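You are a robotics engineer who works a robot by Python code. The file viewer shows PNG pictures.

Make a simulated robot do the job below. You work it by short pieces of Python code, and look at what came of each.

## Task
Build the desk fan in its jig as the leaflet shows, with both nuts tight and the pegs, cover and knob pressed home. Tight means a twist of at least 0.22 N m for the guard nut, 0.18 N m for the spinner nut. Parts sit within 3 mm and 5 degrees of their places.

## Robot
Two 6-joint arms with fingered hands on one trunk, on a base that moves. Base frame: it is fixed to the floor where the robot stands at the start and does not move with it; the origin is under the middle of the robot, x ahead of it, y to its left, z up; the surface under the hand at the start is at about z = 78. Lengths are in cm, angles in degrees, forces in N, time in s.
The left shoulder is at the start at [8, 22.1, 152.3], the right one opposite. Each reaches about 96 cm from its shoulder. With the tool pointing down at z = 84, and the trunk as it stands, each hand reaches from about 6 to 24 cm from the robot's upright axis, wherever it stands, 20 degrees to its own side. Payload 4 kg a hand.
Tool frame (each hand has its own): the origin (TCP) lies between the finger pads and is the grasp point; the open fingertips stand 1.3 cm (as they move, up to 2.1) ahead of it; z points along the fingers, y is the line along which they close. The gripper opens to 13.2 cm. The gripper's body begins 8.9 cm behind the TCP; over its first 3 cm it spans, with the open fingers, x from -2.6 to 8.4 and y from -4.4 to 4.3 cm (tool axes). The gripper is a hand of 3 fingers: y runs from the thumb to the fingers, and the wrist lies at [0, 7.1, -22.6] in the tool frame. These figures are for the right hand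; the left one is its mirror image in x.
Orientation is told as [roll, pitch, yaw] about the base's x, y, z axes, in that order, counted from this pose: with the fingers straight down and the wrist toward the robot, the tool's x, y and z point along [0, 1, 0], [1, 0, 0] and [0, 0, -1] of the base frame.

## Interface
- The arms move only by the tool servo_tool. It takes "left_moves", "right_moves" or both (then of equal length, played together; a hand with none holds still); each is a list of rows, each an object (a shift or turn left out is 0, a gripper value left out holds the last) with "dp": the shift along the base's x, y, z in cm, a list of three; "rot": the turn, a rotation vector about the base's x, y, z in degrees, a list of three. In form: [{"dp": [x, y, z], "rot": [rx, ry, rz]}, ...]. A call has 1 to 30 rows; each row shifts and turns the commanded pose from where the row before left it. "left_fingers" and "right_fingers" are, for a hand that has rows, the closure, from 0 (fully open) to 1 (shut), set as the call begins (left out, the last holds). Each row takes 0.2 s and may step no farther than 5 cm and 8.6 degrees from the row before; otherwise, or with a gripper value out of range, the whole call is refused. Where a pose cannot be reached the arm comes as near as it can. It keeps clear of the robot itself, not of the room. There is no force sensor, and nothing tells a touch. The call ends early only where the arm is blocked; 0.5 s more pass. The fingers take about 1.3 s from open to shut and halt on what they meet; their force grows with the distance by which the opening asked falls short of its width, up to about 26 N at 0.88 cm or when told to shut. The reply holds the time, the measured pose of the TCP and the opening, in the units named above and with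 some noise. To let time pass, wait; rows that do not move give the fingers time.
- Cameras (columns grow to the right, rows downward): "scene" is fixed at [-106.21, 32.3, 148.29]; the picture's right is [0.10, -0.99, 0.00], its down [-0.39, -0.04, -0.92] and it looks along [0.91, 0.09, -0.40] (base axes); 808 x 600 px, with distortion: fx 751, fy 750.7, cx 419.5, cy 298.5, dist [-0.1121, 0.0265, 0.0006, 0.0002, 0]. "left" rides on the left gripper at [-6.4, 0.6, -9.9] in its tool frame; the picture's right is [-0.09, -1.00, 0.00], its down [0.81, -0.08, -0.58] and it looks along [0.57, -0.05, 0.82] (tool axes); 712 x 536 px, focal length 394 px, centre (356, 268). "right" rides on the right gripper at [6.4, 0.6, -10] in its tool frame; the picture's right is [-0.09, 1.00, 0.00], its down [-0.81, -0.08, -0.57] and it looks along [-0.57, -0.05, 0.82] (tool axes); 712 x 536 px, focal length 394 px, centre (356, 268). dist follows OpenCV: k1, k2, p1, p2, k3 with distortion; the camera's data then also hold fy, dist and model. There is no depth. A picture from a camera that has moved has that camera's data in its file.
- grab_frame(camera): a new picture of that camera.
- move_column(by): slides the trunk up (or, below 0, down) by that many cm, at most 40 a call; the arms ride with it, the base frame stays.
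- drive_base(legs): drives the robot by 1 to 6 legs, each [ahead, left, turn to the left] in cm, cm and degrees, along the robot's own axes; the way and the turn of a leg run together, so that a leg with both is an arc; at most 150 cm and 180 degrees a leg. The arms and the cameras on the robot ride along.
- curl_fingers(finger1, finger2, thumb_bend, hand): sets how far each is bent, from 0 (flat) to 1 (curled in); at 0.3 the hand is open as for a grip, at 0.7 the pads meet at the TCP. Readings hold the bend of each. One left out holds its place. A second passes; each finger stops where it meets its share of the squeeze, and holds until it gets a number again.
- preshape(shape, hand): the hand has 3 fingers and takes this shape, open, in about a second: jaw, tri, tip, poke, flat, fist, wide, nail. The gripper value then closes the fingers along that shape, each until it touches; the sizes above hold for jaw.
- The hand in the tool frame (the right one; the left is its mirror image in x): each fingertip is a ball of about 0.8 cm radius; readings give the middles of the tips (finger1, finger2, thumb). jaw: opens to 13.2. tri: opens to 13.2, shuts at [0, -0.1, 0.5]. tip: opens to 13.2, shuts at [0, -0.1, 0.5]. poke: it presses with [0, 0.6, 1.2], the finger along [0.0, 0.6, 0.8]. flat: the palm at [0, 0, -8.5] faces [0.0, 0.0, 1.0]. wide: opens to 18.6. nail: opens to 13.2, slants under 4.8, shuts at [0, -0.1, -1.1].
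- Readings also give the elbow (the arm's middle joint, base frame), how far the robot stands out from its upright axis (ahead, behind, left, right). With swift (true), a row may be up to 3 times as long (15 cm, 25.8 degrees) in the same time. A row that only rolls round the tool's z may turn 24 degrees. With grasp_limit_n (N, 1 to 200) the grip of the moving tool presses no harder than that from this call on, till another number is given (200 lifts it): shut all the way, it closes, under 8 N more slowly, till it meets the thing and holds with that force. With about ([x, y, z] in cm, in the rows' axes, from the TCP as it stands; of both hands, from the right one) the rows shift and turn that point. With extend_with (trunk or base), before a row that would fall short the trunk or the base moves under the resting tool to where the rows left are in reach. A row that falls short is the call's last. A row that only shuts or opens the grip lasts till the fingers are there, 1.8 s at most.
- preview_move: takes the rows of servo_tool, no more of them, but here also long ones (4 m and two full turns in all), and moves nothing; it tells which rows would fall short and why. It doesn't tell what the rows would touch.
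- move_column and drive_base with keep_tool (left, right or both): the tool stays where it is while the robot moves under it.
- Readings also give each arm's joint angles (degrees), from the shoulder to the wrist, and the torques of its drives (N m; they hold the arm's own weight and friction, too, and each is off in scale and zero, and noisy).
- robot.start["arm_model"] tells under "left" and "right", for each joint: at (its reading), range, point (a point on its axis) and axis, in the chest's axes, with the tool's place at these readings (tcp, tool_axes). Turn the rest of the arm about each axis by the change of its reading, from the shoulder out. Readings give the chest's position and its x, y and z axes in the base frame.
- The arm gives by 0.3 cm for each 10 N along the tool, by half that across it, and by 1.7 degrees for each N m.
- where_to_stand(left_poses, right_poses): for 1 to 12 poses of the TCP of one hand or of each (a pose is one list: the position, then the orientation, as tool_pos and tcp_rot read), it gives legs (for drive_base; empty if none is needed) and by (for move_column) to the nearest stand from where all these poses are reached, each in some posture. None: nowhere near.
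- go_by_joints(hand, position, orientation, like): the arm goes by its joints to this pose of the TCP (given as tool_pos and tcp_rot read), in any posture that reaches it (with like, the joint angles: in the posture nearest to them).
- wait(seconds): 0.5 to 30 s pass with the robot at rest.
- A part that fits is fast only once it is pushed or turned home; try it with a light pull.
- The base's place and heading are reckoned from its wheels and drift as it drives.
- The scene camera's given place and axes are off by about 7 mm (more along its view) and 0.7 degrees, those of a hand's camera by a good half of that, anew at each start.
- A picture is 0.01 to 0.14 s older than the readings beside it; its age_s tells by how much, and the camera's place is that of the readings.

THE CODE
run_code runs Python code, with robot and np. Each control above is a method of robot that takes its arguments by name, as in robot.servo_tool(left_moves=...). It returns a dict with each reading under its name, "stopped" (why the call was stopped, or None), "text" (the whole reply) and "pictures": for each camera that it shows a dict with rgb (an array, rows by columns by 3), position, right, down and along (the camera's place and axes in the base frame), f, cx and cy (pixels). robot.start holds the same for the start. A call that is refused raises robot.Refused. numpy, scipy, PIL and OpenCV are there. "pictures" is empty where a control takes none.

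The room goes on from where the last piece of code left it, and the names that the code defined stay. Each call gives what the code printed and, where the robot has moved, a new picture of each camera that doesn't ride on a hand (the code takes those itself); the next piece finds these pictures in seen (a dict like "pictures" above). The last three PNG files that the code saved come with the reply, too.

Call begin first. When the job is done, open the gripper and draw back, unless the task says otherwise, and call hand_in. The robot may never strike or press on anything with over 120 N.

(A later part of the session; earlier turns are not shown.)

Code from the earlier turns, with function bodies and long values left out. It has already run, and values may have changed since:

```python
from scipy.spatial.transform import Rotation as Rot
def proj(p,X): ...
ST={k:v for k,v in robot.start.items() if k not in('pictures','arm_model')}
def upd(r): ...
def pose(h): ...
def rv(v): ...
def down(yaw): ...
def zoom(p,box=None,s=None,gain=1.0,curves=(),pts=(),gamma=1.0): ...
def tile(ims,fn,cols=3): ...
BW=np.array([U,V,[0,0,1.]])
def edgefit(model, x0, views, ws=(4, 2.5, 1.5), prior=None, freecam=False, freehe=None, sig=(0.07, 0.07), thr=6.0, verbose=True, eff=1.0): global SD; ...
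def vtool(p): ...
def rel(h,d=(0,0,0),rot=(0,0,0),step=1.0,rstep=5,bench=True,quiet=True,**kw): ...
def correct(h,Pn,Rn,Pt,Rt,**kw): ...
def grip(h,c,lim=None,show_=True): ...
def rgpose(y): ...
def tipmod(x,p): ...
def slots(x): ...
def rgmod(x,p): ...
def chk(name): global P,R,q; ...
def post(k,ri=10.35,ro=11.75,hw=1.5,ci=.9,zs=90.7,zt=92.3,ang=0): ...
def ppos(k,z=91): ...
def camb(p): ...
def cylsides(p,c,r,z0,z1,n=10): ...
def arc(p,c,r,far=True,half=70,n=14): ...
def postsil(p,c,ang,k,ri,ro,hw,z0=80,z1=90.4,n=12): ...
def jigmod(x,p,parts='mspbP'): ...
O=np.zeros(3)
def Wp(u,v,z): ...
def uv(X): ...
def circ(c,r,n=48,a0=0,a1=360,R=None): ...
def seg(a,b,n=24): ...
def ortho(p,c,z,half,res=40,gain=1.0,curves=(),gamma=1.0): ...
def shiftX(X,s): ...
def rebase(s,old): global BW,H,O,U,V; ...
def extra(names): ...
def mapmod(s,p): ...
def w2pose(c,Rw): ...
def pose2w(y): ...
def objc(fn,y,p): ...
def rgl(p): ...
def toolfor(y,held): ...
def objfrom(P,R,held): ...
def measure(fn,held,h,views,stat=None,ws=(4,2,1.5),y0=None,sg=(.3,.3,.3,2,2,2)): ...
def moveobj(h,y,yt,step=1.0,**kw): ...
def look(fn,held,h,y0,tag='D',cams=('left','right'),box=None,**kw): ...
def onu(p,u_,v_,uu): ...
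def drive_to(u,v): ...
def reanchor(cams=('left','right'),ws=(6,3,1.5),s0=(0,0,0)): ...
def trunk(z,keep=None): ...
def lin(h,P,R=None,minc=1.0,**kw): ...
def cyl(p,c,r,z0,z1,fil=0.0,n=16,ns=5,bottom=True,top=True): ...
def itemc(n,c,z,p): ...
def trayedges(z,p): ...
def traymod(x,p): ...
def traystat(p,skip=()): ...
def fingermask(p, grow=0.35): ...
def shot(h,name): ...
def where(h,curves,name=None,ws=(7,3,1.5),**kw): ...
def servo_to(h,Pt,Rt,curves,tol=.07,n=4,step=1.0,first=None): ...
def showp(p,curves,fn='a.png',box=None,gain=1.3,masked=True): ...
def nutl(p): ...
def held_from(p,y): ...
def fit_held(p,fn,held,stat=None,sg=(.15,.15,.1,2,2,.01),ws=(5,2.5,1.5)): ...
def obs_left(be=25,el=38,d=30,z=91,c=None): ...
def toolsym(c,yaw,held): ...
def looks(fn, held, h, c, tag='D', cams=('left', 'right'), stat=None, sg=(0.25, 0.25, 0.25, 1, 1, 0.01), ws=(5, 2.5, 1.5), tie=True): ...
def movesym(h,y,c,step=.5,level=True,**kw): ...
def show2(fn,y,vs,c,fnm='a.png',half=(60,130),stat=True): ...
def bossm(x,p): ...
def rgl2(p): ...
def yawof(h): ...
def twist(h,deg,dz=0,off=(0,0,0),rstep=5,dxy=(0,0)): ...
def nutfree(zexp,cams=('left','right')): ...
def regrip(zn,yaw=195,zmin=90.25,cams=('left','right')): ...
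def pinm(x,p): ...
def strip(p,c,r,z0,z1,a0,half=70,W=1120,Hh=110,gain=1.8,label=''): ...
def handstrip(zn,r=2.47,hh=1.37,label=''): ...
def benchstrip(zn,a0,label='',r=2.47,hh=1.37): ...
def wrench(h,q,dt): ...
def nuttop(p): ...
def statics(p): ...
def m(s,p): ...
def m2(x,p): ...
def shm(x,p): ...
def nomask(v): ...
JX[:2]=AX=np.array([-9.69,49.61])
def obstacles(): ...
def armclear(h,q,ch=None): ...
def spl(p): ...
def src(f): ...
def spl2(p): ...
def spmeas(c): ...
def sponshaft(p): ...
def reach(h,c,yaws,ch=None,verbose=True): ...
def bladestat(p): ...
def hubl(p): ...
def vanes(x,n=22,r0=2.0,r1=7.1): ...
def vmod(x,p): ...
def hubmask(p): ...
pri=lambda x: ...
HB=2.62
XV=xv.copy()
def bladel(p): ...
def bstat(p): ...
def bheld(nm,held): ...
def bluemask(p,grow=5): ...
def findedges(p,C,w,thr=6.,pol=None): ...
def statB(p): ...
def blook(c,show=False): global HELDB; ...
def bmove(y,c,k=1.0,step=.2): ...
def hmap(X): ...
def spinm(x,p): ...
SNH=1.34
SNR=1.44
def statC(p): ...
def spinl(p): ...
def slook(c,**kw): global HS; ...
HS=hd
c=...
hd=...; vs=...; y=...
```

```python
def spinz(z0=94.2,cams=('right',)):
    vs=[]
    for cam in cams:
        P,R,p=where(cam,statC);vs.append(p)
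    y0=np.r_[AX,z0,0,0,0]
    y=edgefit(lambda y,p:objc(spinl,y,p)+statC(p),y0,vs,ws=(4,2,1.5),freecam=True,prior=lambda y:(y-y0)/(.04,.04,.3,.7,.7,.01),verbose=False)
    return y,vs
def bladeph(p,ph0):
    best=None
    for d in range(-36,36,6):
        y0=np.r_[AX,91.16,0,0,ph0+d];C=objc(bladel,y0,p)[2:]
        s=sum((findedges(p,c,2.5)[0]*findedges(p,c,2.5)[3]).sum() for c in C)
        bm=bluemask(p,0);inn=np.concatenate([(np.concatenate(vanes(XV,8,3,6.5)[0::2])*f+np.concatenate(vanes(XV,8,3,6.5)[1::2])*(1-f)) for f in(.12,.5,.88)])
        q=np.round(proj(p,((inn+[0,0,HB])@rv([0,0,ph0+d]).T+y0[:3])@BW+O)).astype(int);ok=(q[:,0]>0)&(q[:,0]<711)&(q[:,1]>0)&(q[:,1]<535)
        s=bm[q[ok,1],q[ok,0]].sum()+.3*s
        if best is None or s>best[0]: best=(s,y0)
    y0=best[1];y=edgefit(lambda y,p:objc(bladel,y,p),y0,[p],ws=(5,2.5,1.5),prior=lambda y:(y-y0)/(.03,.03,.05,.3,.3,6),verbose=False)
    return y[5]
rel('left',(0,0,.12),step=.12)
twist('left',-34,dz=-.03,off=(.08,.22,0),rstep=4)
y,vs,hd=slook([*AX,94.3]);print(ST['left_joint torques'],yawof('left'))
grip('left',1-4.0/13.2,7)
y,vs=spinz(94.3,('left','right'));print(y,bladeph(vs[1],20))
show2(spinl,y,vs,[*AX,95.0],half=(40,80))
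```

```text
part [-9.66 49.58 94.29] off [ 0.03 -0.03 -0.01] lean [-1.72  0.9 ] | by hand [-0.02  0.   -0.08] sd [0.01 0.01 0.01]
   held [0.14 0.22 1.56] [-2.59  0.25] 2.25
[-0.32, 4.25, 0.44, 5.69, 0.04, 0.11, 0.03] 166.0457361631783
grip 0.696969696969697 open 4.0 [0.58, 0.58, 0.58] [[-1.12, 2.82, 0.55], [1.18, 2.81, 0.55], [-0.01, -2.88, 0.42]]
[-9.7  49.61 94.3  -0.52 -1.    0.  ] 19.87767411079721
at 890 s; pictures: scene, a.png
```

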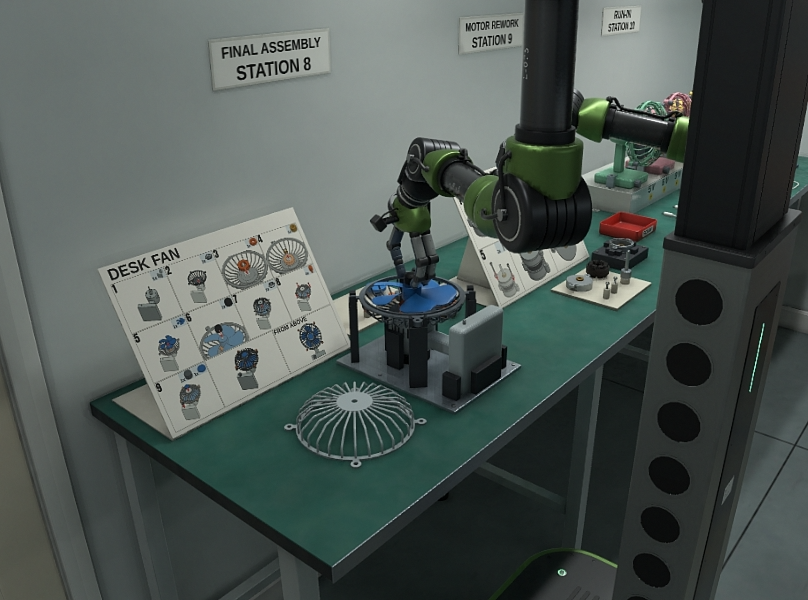

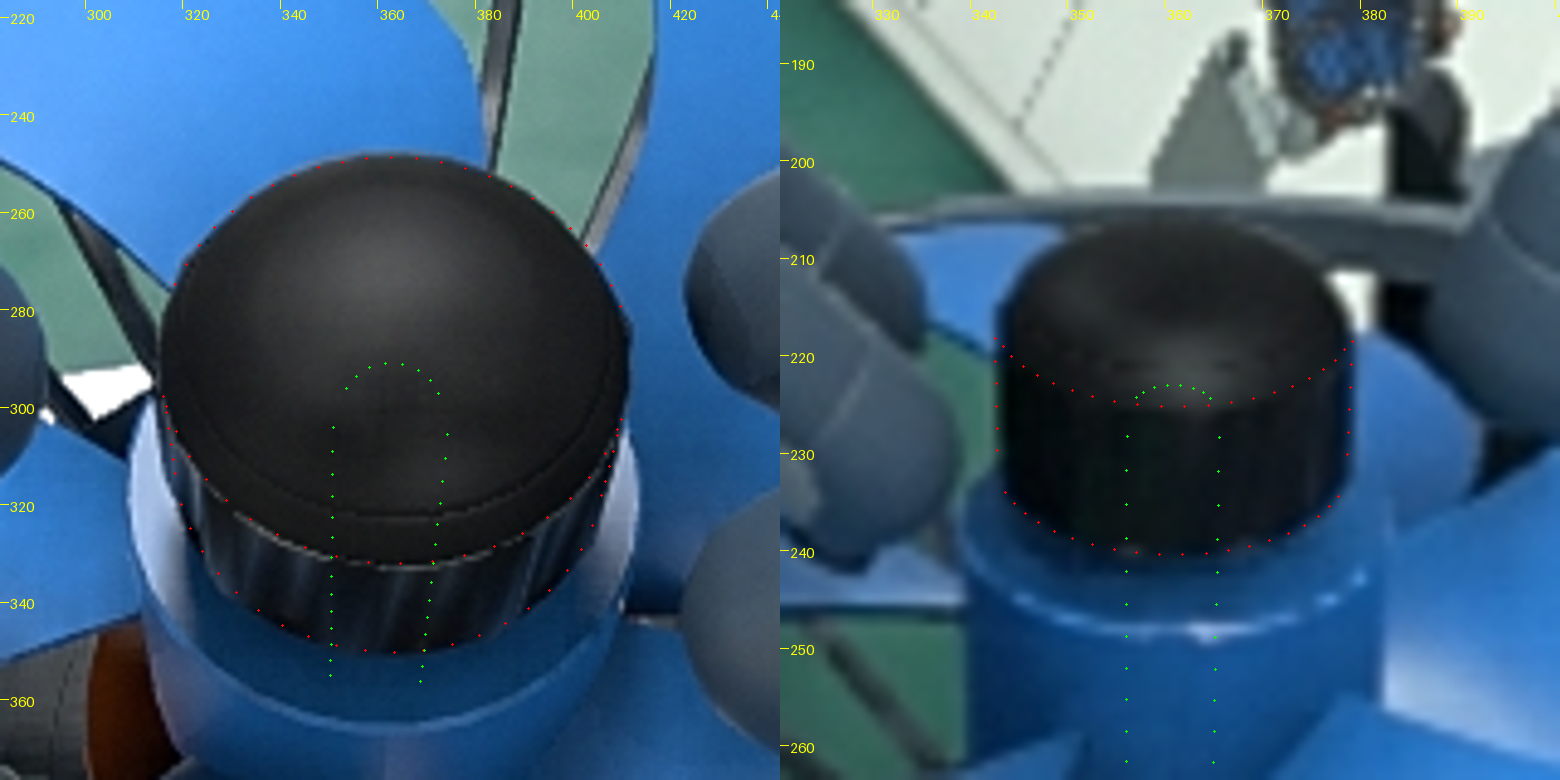

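```python
OFFS=np.array([.04,.22,0])
def spose(zn,yaw,dz=1.5):
    R=down(yaw);return Wp(*AX,zn+dz)-R@OFFS,R
def sstroke(zn,y0=260,y1=166,lim=8,dz=-.1,rstep=5,hz=1.52,log=False):
    d=y0-yawof('left')
    if abs(d)>1: twist('left',d,off=OFFS,rstep=8)
    P,R,p=servo_to('left',*spose(zn,y0,hz),statC,tol=.09,n=3,step=.4)
    grip('left',1,lim)
    t0=np.array(ST['left_joint torques'])
    twist('left',(y1-y0)*.25,dz=dz,off=OFFS,rstep=rstep)
    twist('left',(y1-y0)*.75,dz=dz*.5,off=OFFS,rstep=rstep)
    print('  torques',t0,ST['left_joint torques'],'yaw',yawof('left'),'open',ST['left_opening'])
    grip('left',1-4.0/13.2,lim,False)
    y,vs=spinz(zn-.04,('left','right'));print('NUT',y,'blade',bladeph(vs[1],20));return y,vs
y,vs=sstroke(94.30)
y,vs=sstroke(y[2])
show2(spinl,y,vs,[*AX,95.0],half=(40,80))
```

```text
err [-0.23  0.1  -0.1 ] [-0.84 -0.67 -0.09]
 err [-0.03 -0.06 -0.01] [-0.05  0.04 -0.08]
grip 1 open 2.37 [0.64, 0.62, 0.63] [[-1.26, 1.8, 0.49], [1.14, 2.12, 0.47], [0.01, -1.93, 0.45]]
  torques [-0.16  9.83  0.47  6.78 -0.45 -0.04  0.06] [-2.22, 6.05, 0.35, 7.22, 0.8, 0.98, 0.42] yaw 165.9457361631783 open 2.27
NUT [-9.7  49.64 94.25  0.15 -1.27  0.  ] blade 19.913805489187272
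 err [-0.07 -0.01 -0.07] [ 0.12 -0.16  0.07]
 err [ 0.    0.01 -0.01] [ 0.14 -0.15  0.01]
grip 1 open 2.38 [0.64, 0.63, 0.63] [[-1.18, 1.8, 0.51], [1.23, 2.1, 0.45], [0.0, -2.02, 0.43]]
  torques [-0.55 10.13  0.38  7.01 -0.27 -0.03  0.07] [-1.43, 4.6, 0.41, 6.63, 0.92, 0.6, 0.36] yaw 166.0457361631783 open 2.27
NUT [-9.7  49.62 94.23 -0.27 -0.95  0.  ] blade 19.932886722202788
at 917 s; pictures: scene, a.png
```

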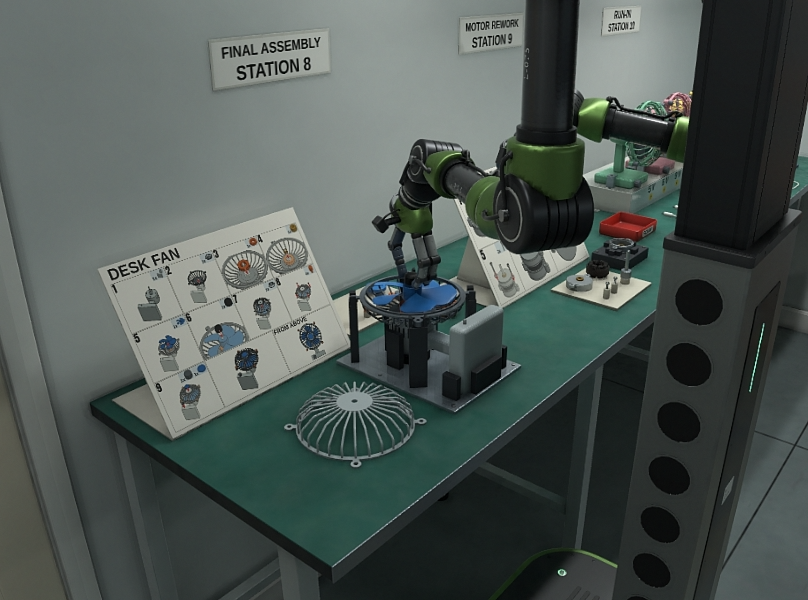

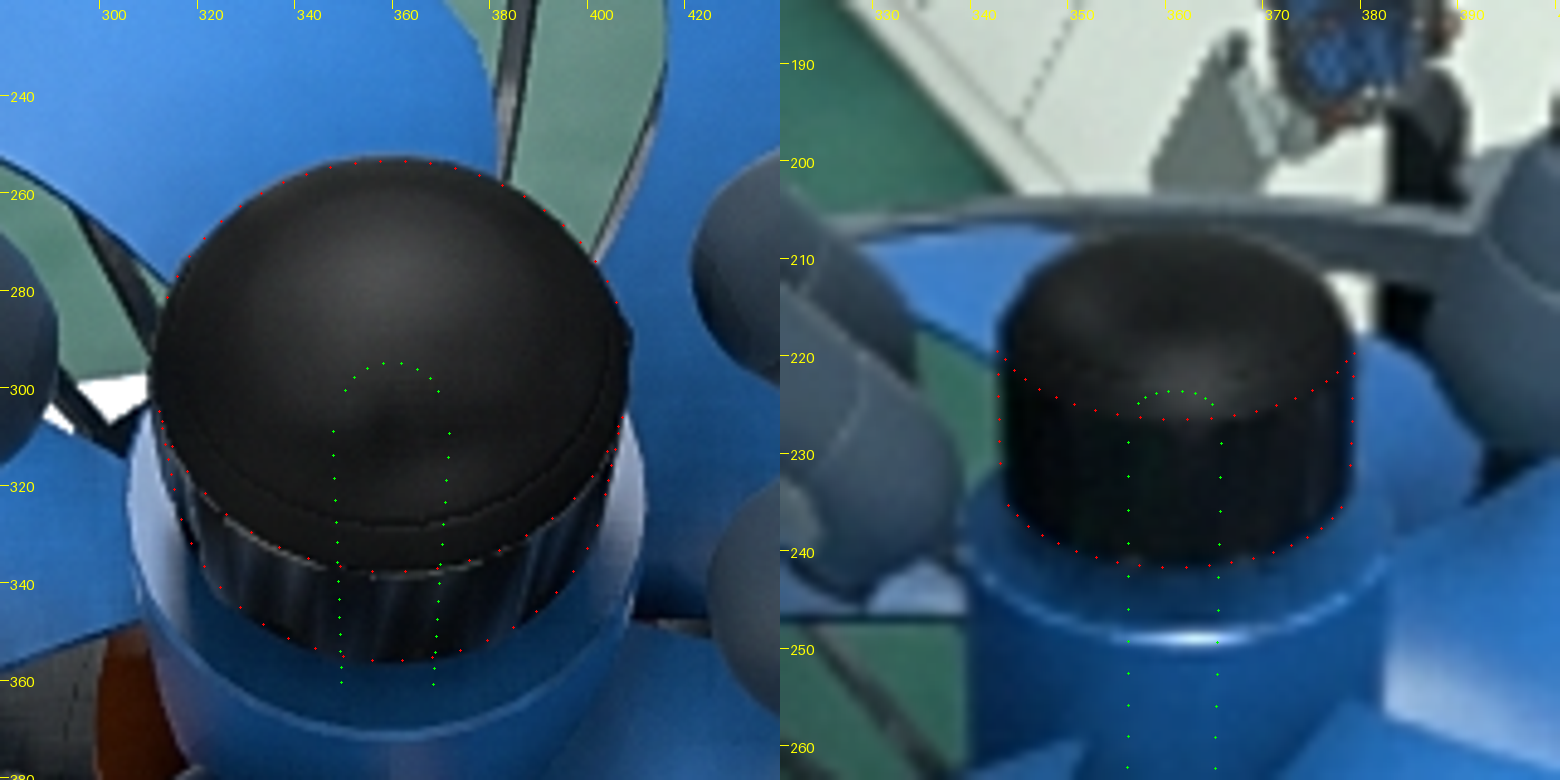

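```python
def tq(n=3):
    T=[]
    for i in range(n):
        upd(robot.wait(seconds=.5));T.append(ST['left_joint torques'])
    return np.mean(T,0)
def sstroke(zn,y0=260,y1=166,lim=8,dz=-.06,rstep=5,hz=1.52,parts=2):
    d=y0-yawof('left')
    if abs(d)>1: twist('left',d,off=OFFS,rstep=8)
    P,R,p=servo_to('left',*spose(zn,y0,hz),statC,tol=.09,n=3,step=.4)
    grip('left',1,lim,False)
    ims=[zoom(shot('left','s_a'),(300,240,425,370),3.1,gain=3,gamma=.75)]
    for k in range(parts):
        twist('left',(y1-y0)/parts,dz=dz/parts,off=OFFS,rstep=rstep)
        ims.append(zoom(shot('left','s_b'),(300,240,425,370),3.1,gain=3,gamma=.75))
    t1=tq(2);q=ST['left_joint angles'];op=ST['left_opening']
    grip('left',1-4.0/13.2,lim,False)
    t2=tq(2);F,M=wrench('left',q,t1-t2)
    print('  dtau',t1-t2,'F',F,'M',M,'open',op)
    y,vs=spinz(zn-.03,('left','right'));print('NUT',y,'blade',bladeph(vs[1],20));return y,vs,ims
y,vs,ims=sstroke(y[2],parts=3)
tile(ims,'a.png',4)
```

```text
err [ 0.04 -0.06 -0.06] [ 0.1   0.04 -0.16]
 err [ 0.01 -0.01 -0.01] [ 0.05  0.07 -0.24]
  dtau [-0.77  0.69  0.02  1.29  0.54 -0.04  0.2 ] F [ 1.02 -2.11  3.99] M [-0.1  -0.14 -0.05] open 2.34
NUT [-9.7  49.62 94.2   0.02 -1.09 -0.  ] blade 19.86580945135869
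at 936 s; pictures: scene, a.png
```

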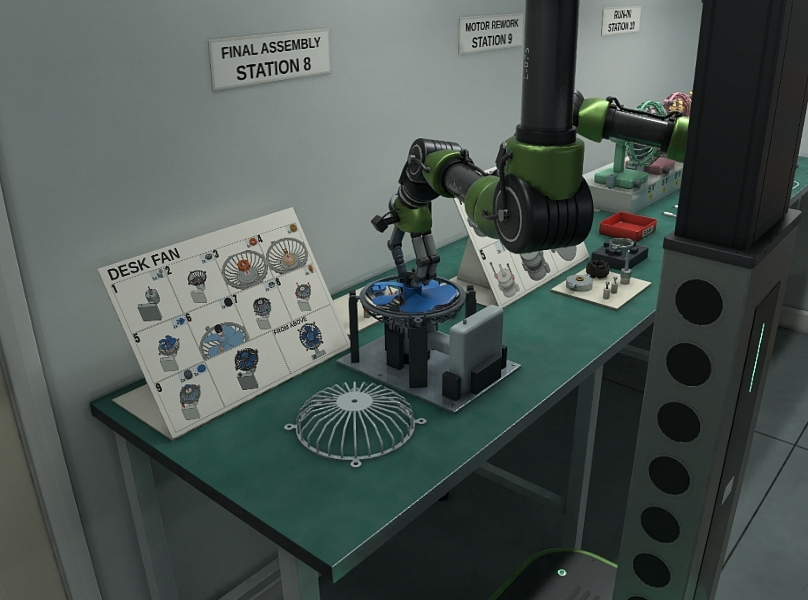

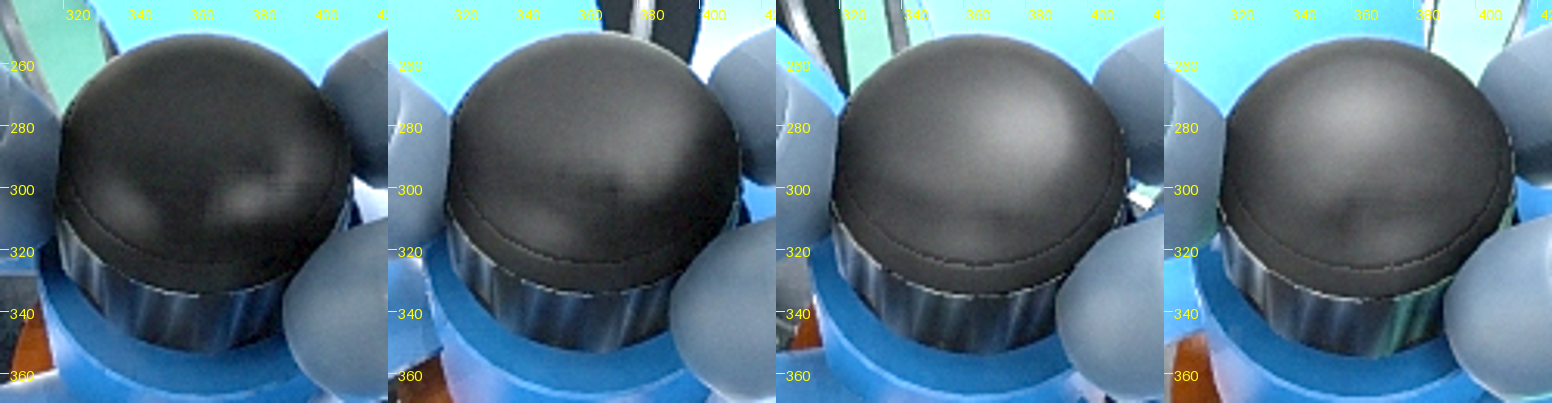

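```python
def qstroke(zn,y0=260,y1=166,lim=8,dz=-.1,rstep=6,hz=1.52):
    d=y0-yawof('left')
    if abs(d)>1: twist('left',d,off=OFFS,rstep=8)
    P,R,p=where('left',statC);Pt,Rt=spose(zn,y0,hz)
    if np.linalg.norm(P-Pt)>.09 or Rot.from_matrix(R@Rt.T).magnitude()>.012: correct('left',P,R,Pt,Rt,step=.4)
    grip('left',1,lim,False)
    twist('left',y1-y0,dz=dz,off=OFFS,rstep=rstep)
    t=ST['left_joint torques'];op=ST['left_opening']
    grip('left',1-4.0/13.2,lim,False)
    y,vs=spinz(zn-.03,('left','right'));print('NUT',y[:3],'blade %.1f'%bladeph(vs[1],20),'err',(P-Pt)@BW.T,t[4:],op);return y,vs
for i in range(6):
    y,vs=qstroke(y[2])
show2(spinl,y,vs,[*AX,95.0],half=(40,80))
```

```text
NUT [-9.71 49.62 94.16] blade 19.9 err [-0.07  0.14 -0.02] [0.77, 0.72, 0.33] 2.35
NUT [-9.69 49.62 94.13] blade 19.9 err [ 0.01 -0.01 -0.01] [1.07, 0.62, 0.43] 2.19
NUT [-9.69 49.62 94.1 ] blade 19.9 err [-0.02  0.04 -0.21] [0.82, 0.28, 0.31] 2.13
NUT [-9.7  49.62 94.07] blade 20.0 err [-0.03 -0.   -0.12] [0.89, 0.99, 0.4] 2.06
NUT [-9.7  49.61 94.04] blade 20.0 err [-0.05 -0.07 -0.17] [0.71, 1.04, 0.33] 2.28
NUT [-9.7  49.62 94.01] blade 20.0 err [ 0.09 -0.02 -0.16] [0.63, 0.68, 0.3] 2.37
at 1006 s; pictures: scene, a.png
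```

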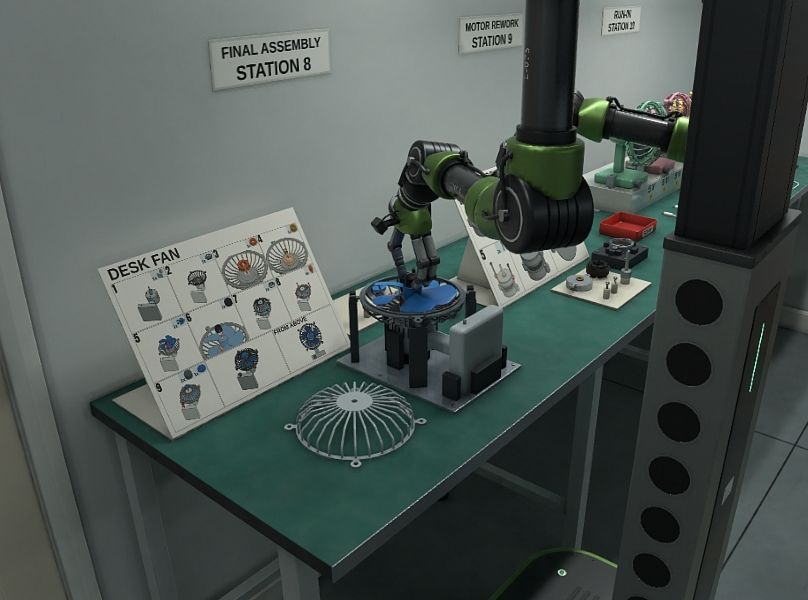

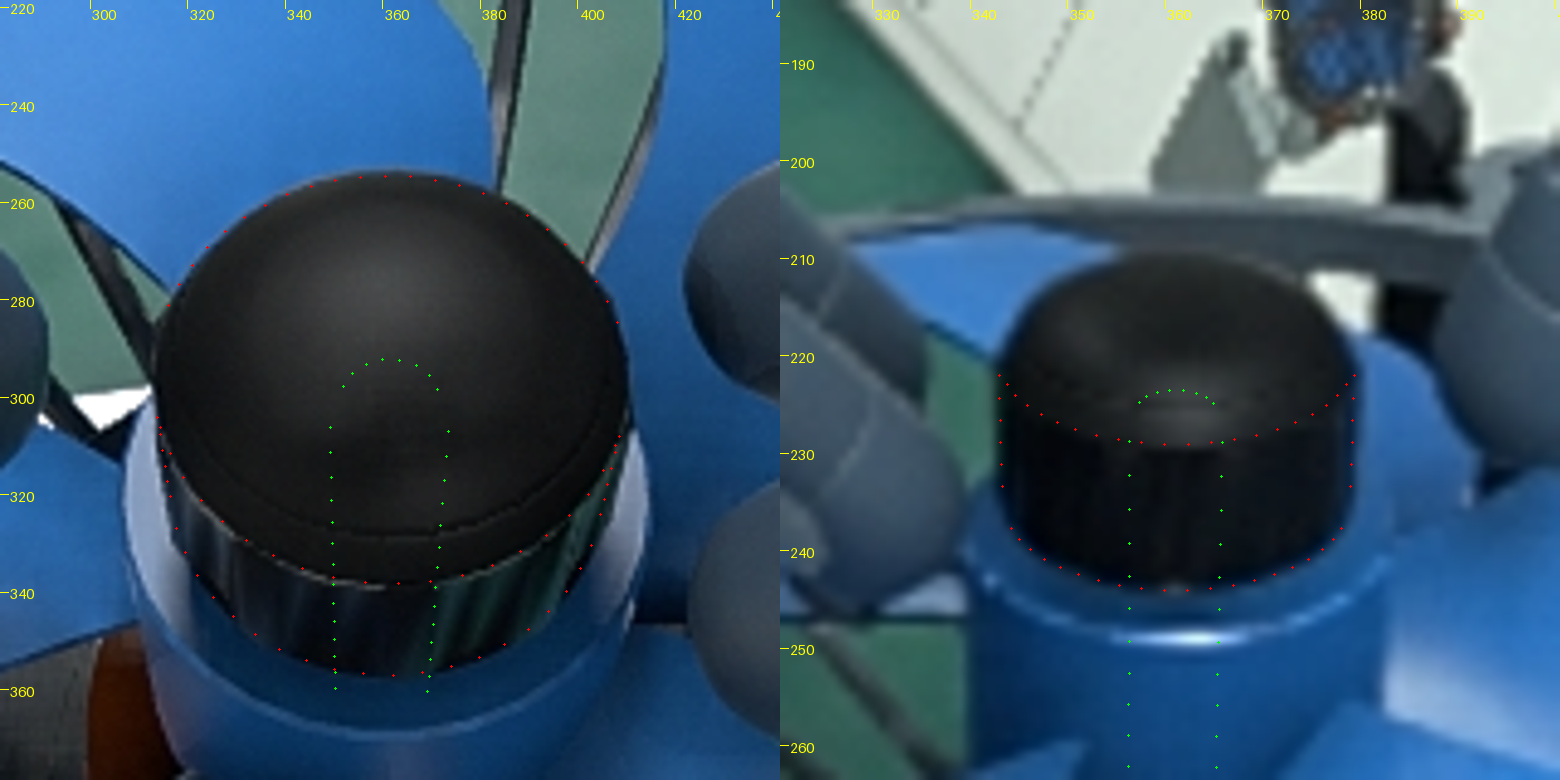

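```python
ZS=[y[2]]
for i in range(7):
    y,vs=qstroke(y[2]);ZS.append(y[2])
    if abs(bladeph(vs[1],20)-20)>3 or (len(ZS)>2 and ZS[-3]-ZS[-1]<.025): break
show2(spinl,y,vs,[*AX,95.0],half=(40,80))
```

```text
NUT [-9.71 49.63 93.98] blade 20.1 err [-0.1  -0.06 -0.05] [0.63, 1.0, 0.29] 2.27
NUT [-9.71 49.63 93.95] blade 20.0 err [-0.    0.08 -0.14] [1.14, 0.75, 0.48] 2.13
NUT [-9.71 49.61 93.91] blade 41.2 err [ 0.06  0.02 -0.11] [0.92, 0.63, 0.35] 2.04
at 1041 s; pictures: scene, a.png
```

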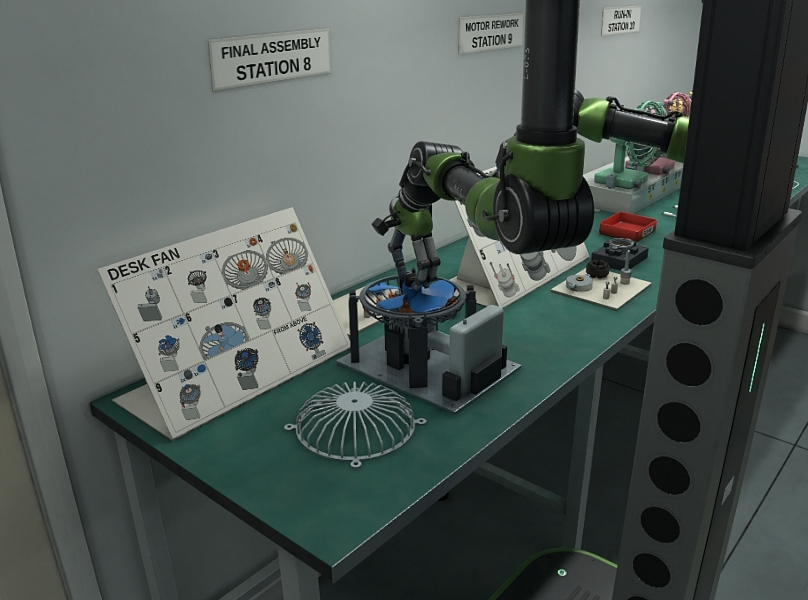

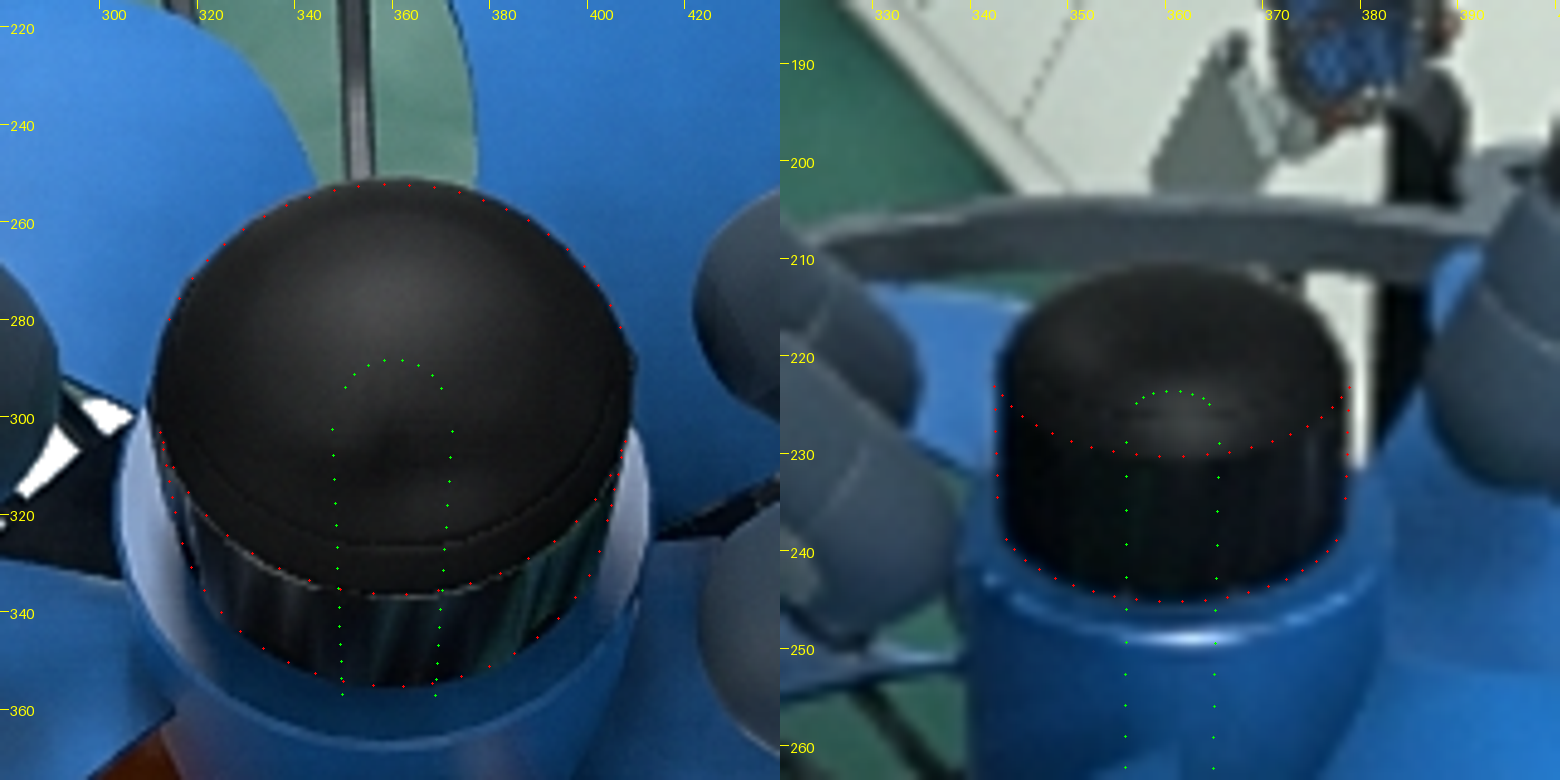

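```python
def dstroke(zn,y0=260,y1=166,lim=8,dz=-.03,rstep=4,hz=1.55,parts=4):
    d=y0-yawof('left')
    if abs(d)>1: twist('left',d,off=OFFS,rstep=8)
    P,R,p=servo_to('left',*spose(zn,y0,hz),statC,tol=.09,n=3,step=.4)
    print('start blade %.1f'%bladeph(p,20))
    grip('left',1,lim)
    ims=[zoom(shot('left','s_a'),(285,225,440,385),2.5,gain=3,gamma=.75)]
    for k in range(parts):
        twist('left',(y1-y0)/parts,dz=dz/parts,off=OFFS,rstep=rstep)
        P,R,p=where('left',statC)
        ims.append(zoom(p,(285,225,440,385),2.5,gain=3,gamma=.75))
        print('  yaw %.1f blade %.1f'%(yawof('left'),bladeph(p,20)),uv(P),ST['left_joint torques'],ST['left_opening'],ST['left_fingertips'])
    t1=tq(2);q=ST['left_joint angles'];op=ST['left_opening']
    grip('left',1-4.0/13.2,lim,False)
    t2=tq(2);F,M=wrench('left',q,t1-t2)
    print('  dtau',t1-t2,'F',F,'M',M,'open',op)
    y,vs=spinz(zn-.02,('left','right'));print('NUT',y,'blade',bladeph(vs[1],20));return y,vs,ims
y,vs,ims=dstroke(y[2])
tile(ims,'a.png',4)
```

```text
err [-0.01  0.03 -0.1 ] [-0.09  0.54 -0.14]
 err [-0.    0.03 -0.07] [ 0.14 -0.04 -0.31]
start blade 40.9
grip 1 open 1.99 [0.63, 0.62, 0.65] [[-1.19, 1.94, 0.55], [1.13, 2.01, 0.56], [0.02, -1.84, 0.37]]
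  yaw 236.4 blade 40.9 [-9.92 49.76 95.37] [-0.06, 8.43, 0.6, 6.85, -0.56, -0.11, -0.01] 2.03 [[-1.22, 1.87, 0.53], [1.13, 2.01, 0.56], [-0.02, -1.81, 0.38]]
  yaw 212.9 blade 40.9 [-9.82 49.81 95.35] [-0.86, 7.32, 0.35, 7.05, -0.06, -0.04, -0.02] 2.03 [[-1.18, 1.82, 0.47], [1.22, 2.06, 0.47], [-0.02, -1.89, 0.32]]
  yaw 189.5 blade 40.8 [-9.71 49.84 95.34] [-0.82, 4.86, 0.41, 6.22, 0.2, 0.04, 0.08] 2.03 [[-1.18, 1.82, 0.47], [1.22, 2.06, 0.47], [-0.02, -1.89, 0.32]]
  yaw 166.0 blade 38.2 [-9.66 49.81 95.34] [-1.03, 5.33, 0.53, 6.83, 0.29, 0.19, 0.17] 2.04 [[-1.18, 1.82, 0.47], [1.22, 2.06, 0.47], [-0.02, -1.89, 0.32]]
  dtau [-0.79 -0.48 -0.09 -0.25  0.35 -0.27  0.09] F [ 1.58 -1.55  0.14] M [-0.07  0.2   0.03] open 2.04
NUT [-9.71 49.61 93.89  0.01 -0.33 -0.  ] blade 41.246116809286725
at 1060 s; pictures: scene, a.png
```

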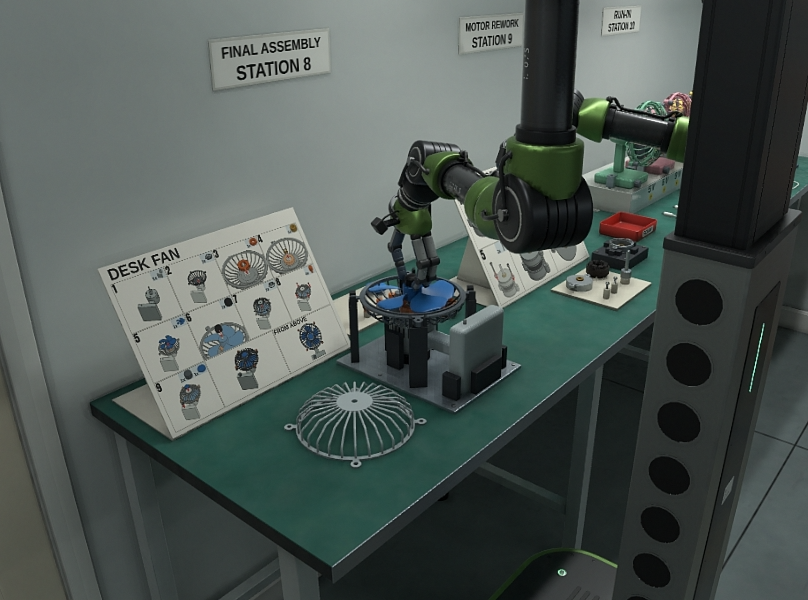

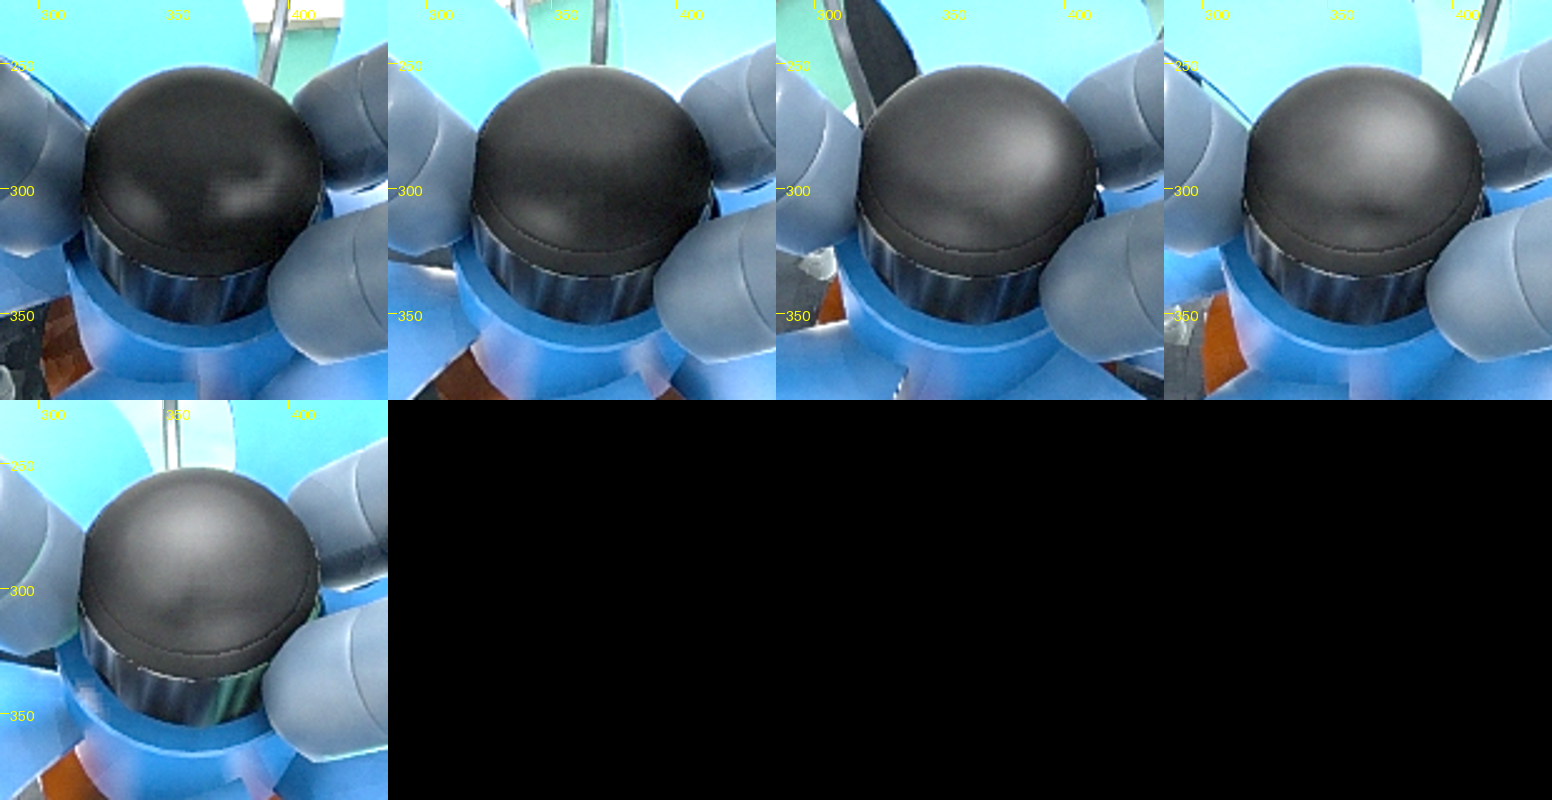

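```python
grip('left',1-4.7/13.2,6)
twist('left',243-yawof('left'),off=(0,.16,0),rstep=8)
R_=down(243);Pt=Wp(*AX,93.95)-R_@np.array([0,.16,0])
P,R,p=servo_to('left',Pt,R_,statC,tol=.1,n=3,step=.4);ph=bladeph(p,40);print(ph)
grip('left',1,4)
P,R,p=where('left',statC);ph=bladeph(p,40);print(ph)
twist('left',18.5-ph,off=(0,.16,0),rstep=3)
P,R,p=where('left',statC);print(bladeph(p,20))
grip('left',1-4.7/13.2,4)
rel('left',(0,0,1.5),step=.5)
y,vs=spinz(93.88,('left','right'));print('NUT',y,'blade',bladeph(vs[1],20),bladeph(vs[0],20))
show2(spinl,y,vs,[*AX,94.0],half=(110,200),stat=False)
```

```text
grip 0.6439393939393939 open 4.49 [0.56, 0.56, 0.56] [[-1.18, 3.1, 0.52], [1.22, 3.08, 0.6], [0.0, -3.21, 0.56]]
 err [-0.03  0.02  1.36] [-0.03 -0.18 -0.1 ]
 err [0.04 0.04 0.07] [-0.13 -0.22 -0.14]
41.124914639094946
grip 1 open 2.7 [0.61, 0.61, 0.62] [[-1.19, 2.33, 0.41], [1.26, 2.23, 0.54], [-0.08, -2.19, 0.39]]
41.992247014473264
18.535304258498705
grip 0.6439393939393939 open 4.6 [0.56, 0.56, 0.56] [[-1.22, 3.1, 0.54], [1.22, 3.13, 0.69], [-0.01, -3.27, 0.51]]
NUT [-9.7  49.59 93.89  0.45 -0.45  0.  ] blade 18.614191811552363 18.518451791592387
at 1073 s; pictures: scene, a.png
```

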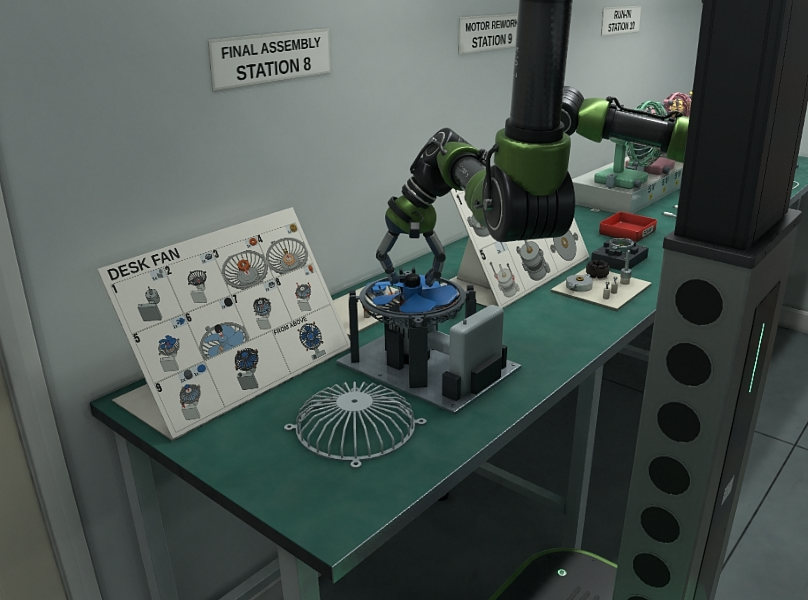

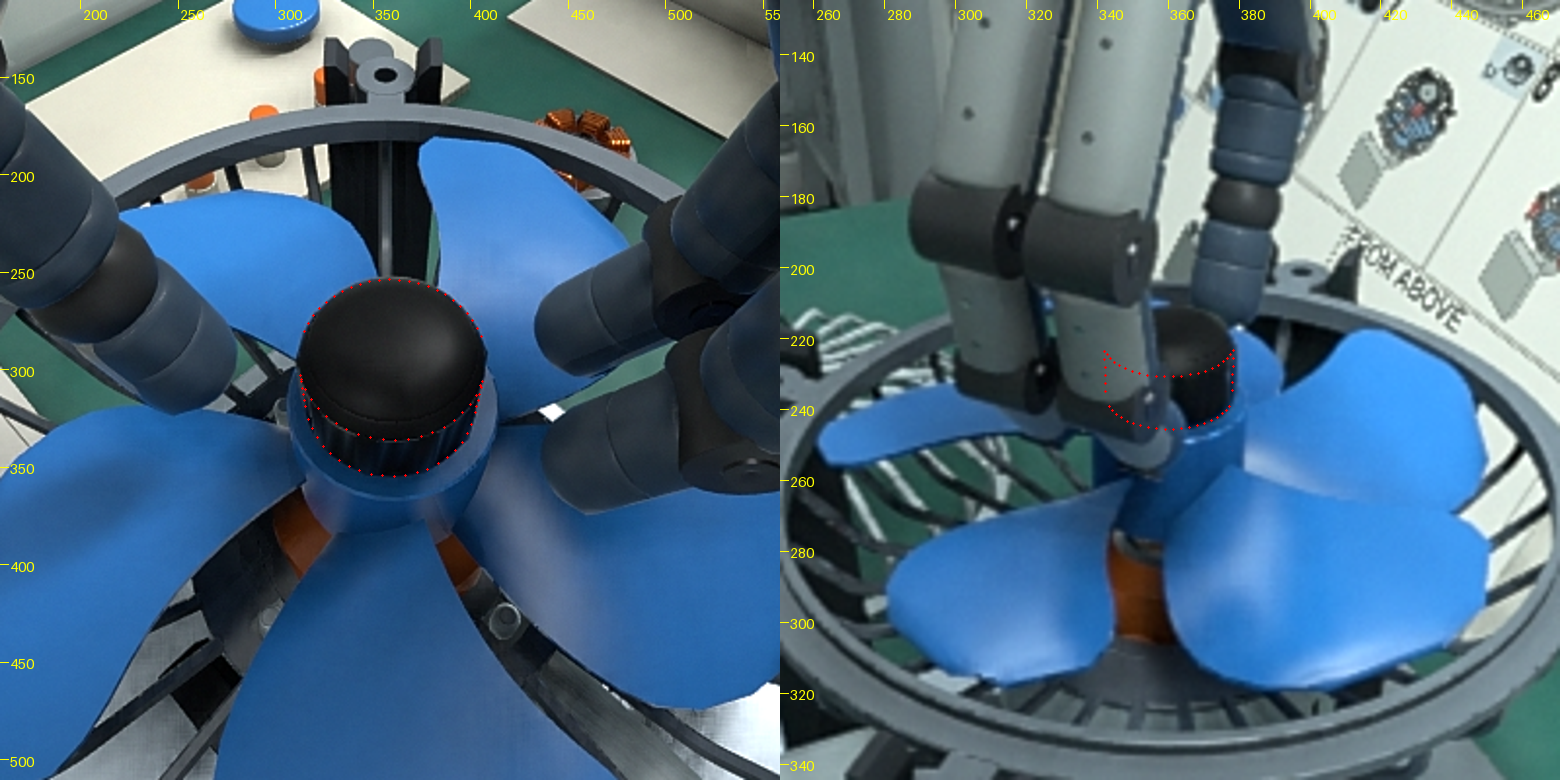

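```python
grip('left',1-4.0/13.2,8)
y,vs,ims=dstroke(y[2],hz=1.56,dz=-.02,parts=2)
y,vs,ims2=dstroke(y[2],hz=1.58,dz=-.02,parts=3)
tile(ims+ims2,'a.png',4)
```

```text
grip 0.696969696969697 open 4.11 [0.58, 0.58, 0.58] [[-1.25, 2.78, 0.44], [1.18, 2.85, 0.52], [-0.01, -2.87, 0.45]]
 err [-0.02  0.08  0.02] [ 0.2  -0.41 -0.22]
start blade 18.5
grip 1 open 2.34 [0.64, 0.63, 0.63] [[-1.15, 1.93, 0.55], [1.22, 2.02, 0.51], [0.02, -2.03, 0.42]]
  yaw 212.9 blade 18.5 [-9.76 49.75 95.51] [-0.82, 6.72, 0.5, 6.98, -0.26, -0.06, -0.04] 2.23 [[-1.22, 1.79, 0.52], [1.21, 1.78, 0.5], [0.02, -2.03, 0.42]]
  yaw 166.1 blade 18.5 [-9.59 49.78 95.48] [-1.0, 7.26, 0.42, 8.3, 0.26, 0.91, 0.26] 2.23 [[-1.22, 1.79, 0.52], [1.21, 1.78, 0.5], [0.02, -2.03, 0.42]]
  dtau [-0.86  1.37  0.13  1.04  0.34  0.41  0.17] F [ 2.48 -0.23  1.81] M [0.12 0.11 0.05] open 2.23
NUT [-9.71 49.61 93.87  0.09 -0.5   0.  ] blade 18.42351915732873
 err [0.02 0.04 0.06] [ 0.15 -0.24 -0.49]
start blade 18.5
grip 1 open 2.49 [0.64, 0.63, 0.63] [[-1.18, 1.8, 0.5], [1.19, 1.96, 0.5], [-0.05, -2.02, 0.36]]
  yaw 228.4 blade 18.5 [-9.83 49.69 95.43] [-0.7, 7.61, 0.32, 6.36, -0.11, -0.05, -0.06] 2.38 [[-1.18, 1.8, 0.5], [1.19, 1.96, 0.5], [-0.05, -2.02, 0.36]]
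  yaw 196.8 blade 18.4 [-9.71 49.75 95.46] [-1.11, 7.36, 0.31, 7.42, 0.1, 0.52, 0.22] 2.37 [[-1.2, 1.76, 0.47], [1.23, 1.96, 0.52], [-0.05, -2.02, 0.36]]
  yaw 165.5 blade 17.3 [-9.58 49.74 95.43] [-1.98, 6.42, 0.28, 7.37, 0.94, 0.86, 0.47] 2.37 [[-1.21, 1.82, 0.49], [1.22, 1.85, 0.39], [-0.05, -2.02, 0.36]]
  dtau [-1.75  0.62 -0.08  0.23  1.05  0.31  0.4 ] F [ 4.26 -1.16 -0.14] M [-0.   -0.07 -0.06] open 2.37
NUT [-9.71 49.61 93.83  0.07 -0.72  0.  ] blade 17.438891074836015
at 1108 s; pictures: scene, a.png
```

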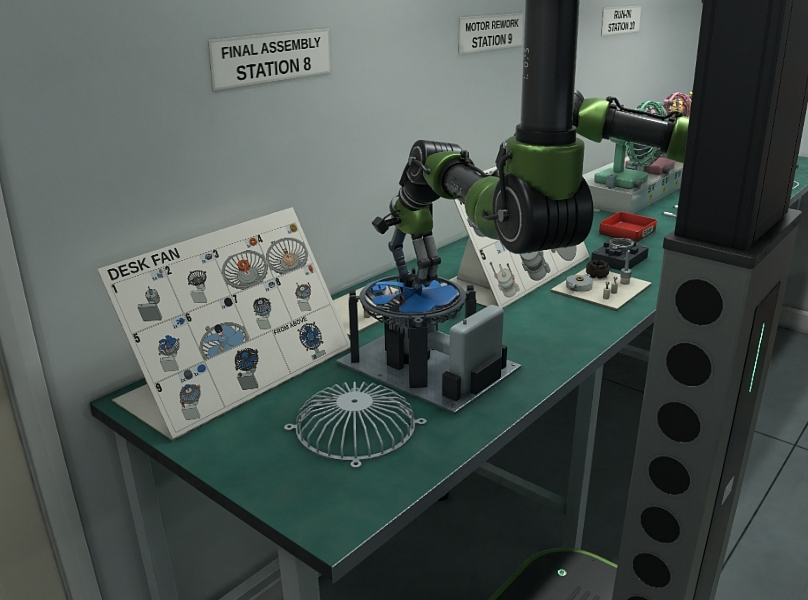

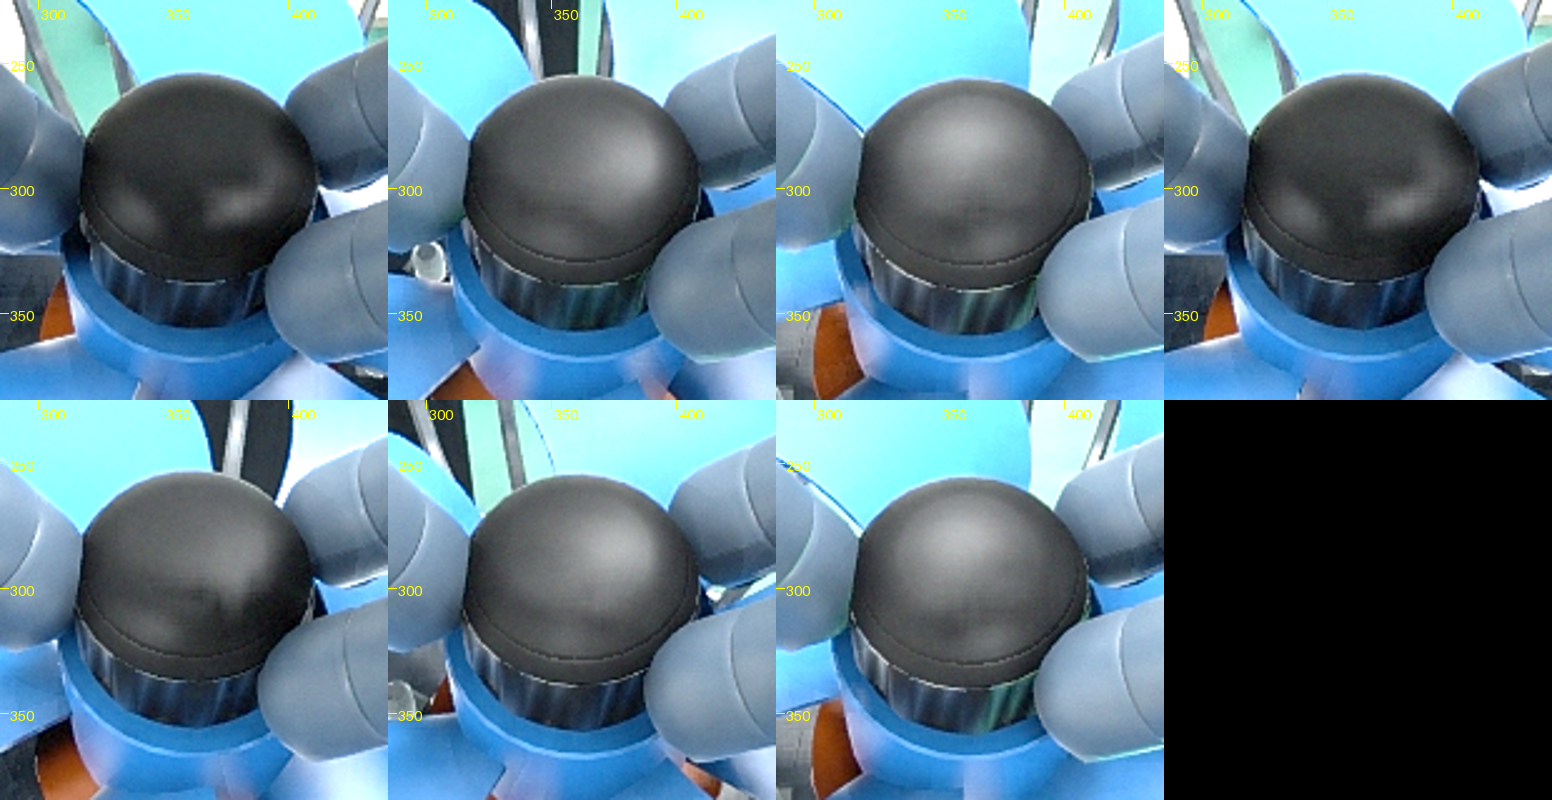

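```python
y,vs,ims=dstroke(y[2],hz=1.58,dz=-.02,parts=7,lim=9)
tile(ims,'a.png',4)
```

```text
err [ 0.03 -0.04  0.03] [-0.01 -0.41 -0.29]
start blade 15.6
grip 1 open 2.43 [0.64, 0.63, 0.63] [[-1.2, 1.78, 0.47], [1.12, 2.04, 0.5], [0.02, -2.02, 0.35]]
  yaw 246.4 blade 17.9 [-9.95 49.57 95.43] [-0.9, 9.27, 0.41, 6.52, -0.05, -0.18, -0.04] 2.33 [[-1.18, 1.71, 0.47], [1.12, 2.04, 0.5], [0.01, -2.0, 0.38]]
  yaw 233.2 blade 16.2 [-9.94 49.62 95.43] [-0.89, 8.02, 0.36, 6.88, 0.05, -0.15, -0.11] 2.28 [[-1.18, 1.71, 0.47], [1.28, 1.95, 0.51], [0.01, -2.0, 0.38]]
  yaw 219.5 blade 16.0 [-9.81 49.69 95.42] [-2.06, 7.86, 0.44, 6.91, 0.64, 0.32, 0.08] 2.25 [[-1.18, 1.71, 0.47], [1.22, 1.84, 0.44], [0.01, -2.0, 0.38]]
  yaw 206.5 blade 15.6 [-9.72 49.75 95.41] [-1.91, 7.18, 0.51, 7.55, 0.57, 0.53, 0.2] 2.25 [[-1.18, 1.71, 0.47], [1.22, 1.84, 0.44], [0.01, -2.0, 0.38]]
  yaw 192.9 blade 15.3 [-9.63 49.77 95.47] [-1.17, 6.45, 0.26, 7.96, 0.2, 0.35, 0.06] 2.25 [[-1.22, 1.81, 0.51], [1.22, 1.84, 0.44], [0.01, -2.0, 0.38]]
  yaw 179.8 blade 14.9 [-9.58 49.76 95.45] [-0.74, 5.34, 0.5, 7.2, -0.07, 0.2, -0.09] 2.24 [[-1.22, 1.81, 0.51], [1.22, 1.84, 0.44], [0.01, -2.0, 0.38]]
  yaw 166.1 blade 14.7 [-9.47 49.73 95.47] [-0.34, 4.9, 0.54, 7.0, -0.08, 0.11, -0.12] 2.24 [[-1.28, 1.87, 0.51], [1.22, 1.84, 0.44], [0.01, -2.0, 0.38]]
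  dtau [-0.28 -1.08 -0.08  0.15 -0.05 -0.46 -0.22] F [-1.11 -2.99  2.07] M [ 0.12  0.08 -0.16] open 2.24
NUT [-9.7  49.6  93.83  0.02 -0.45  0.  ] blade 15.316283240302601
at 1131 s; pictures: scene, a.png
```

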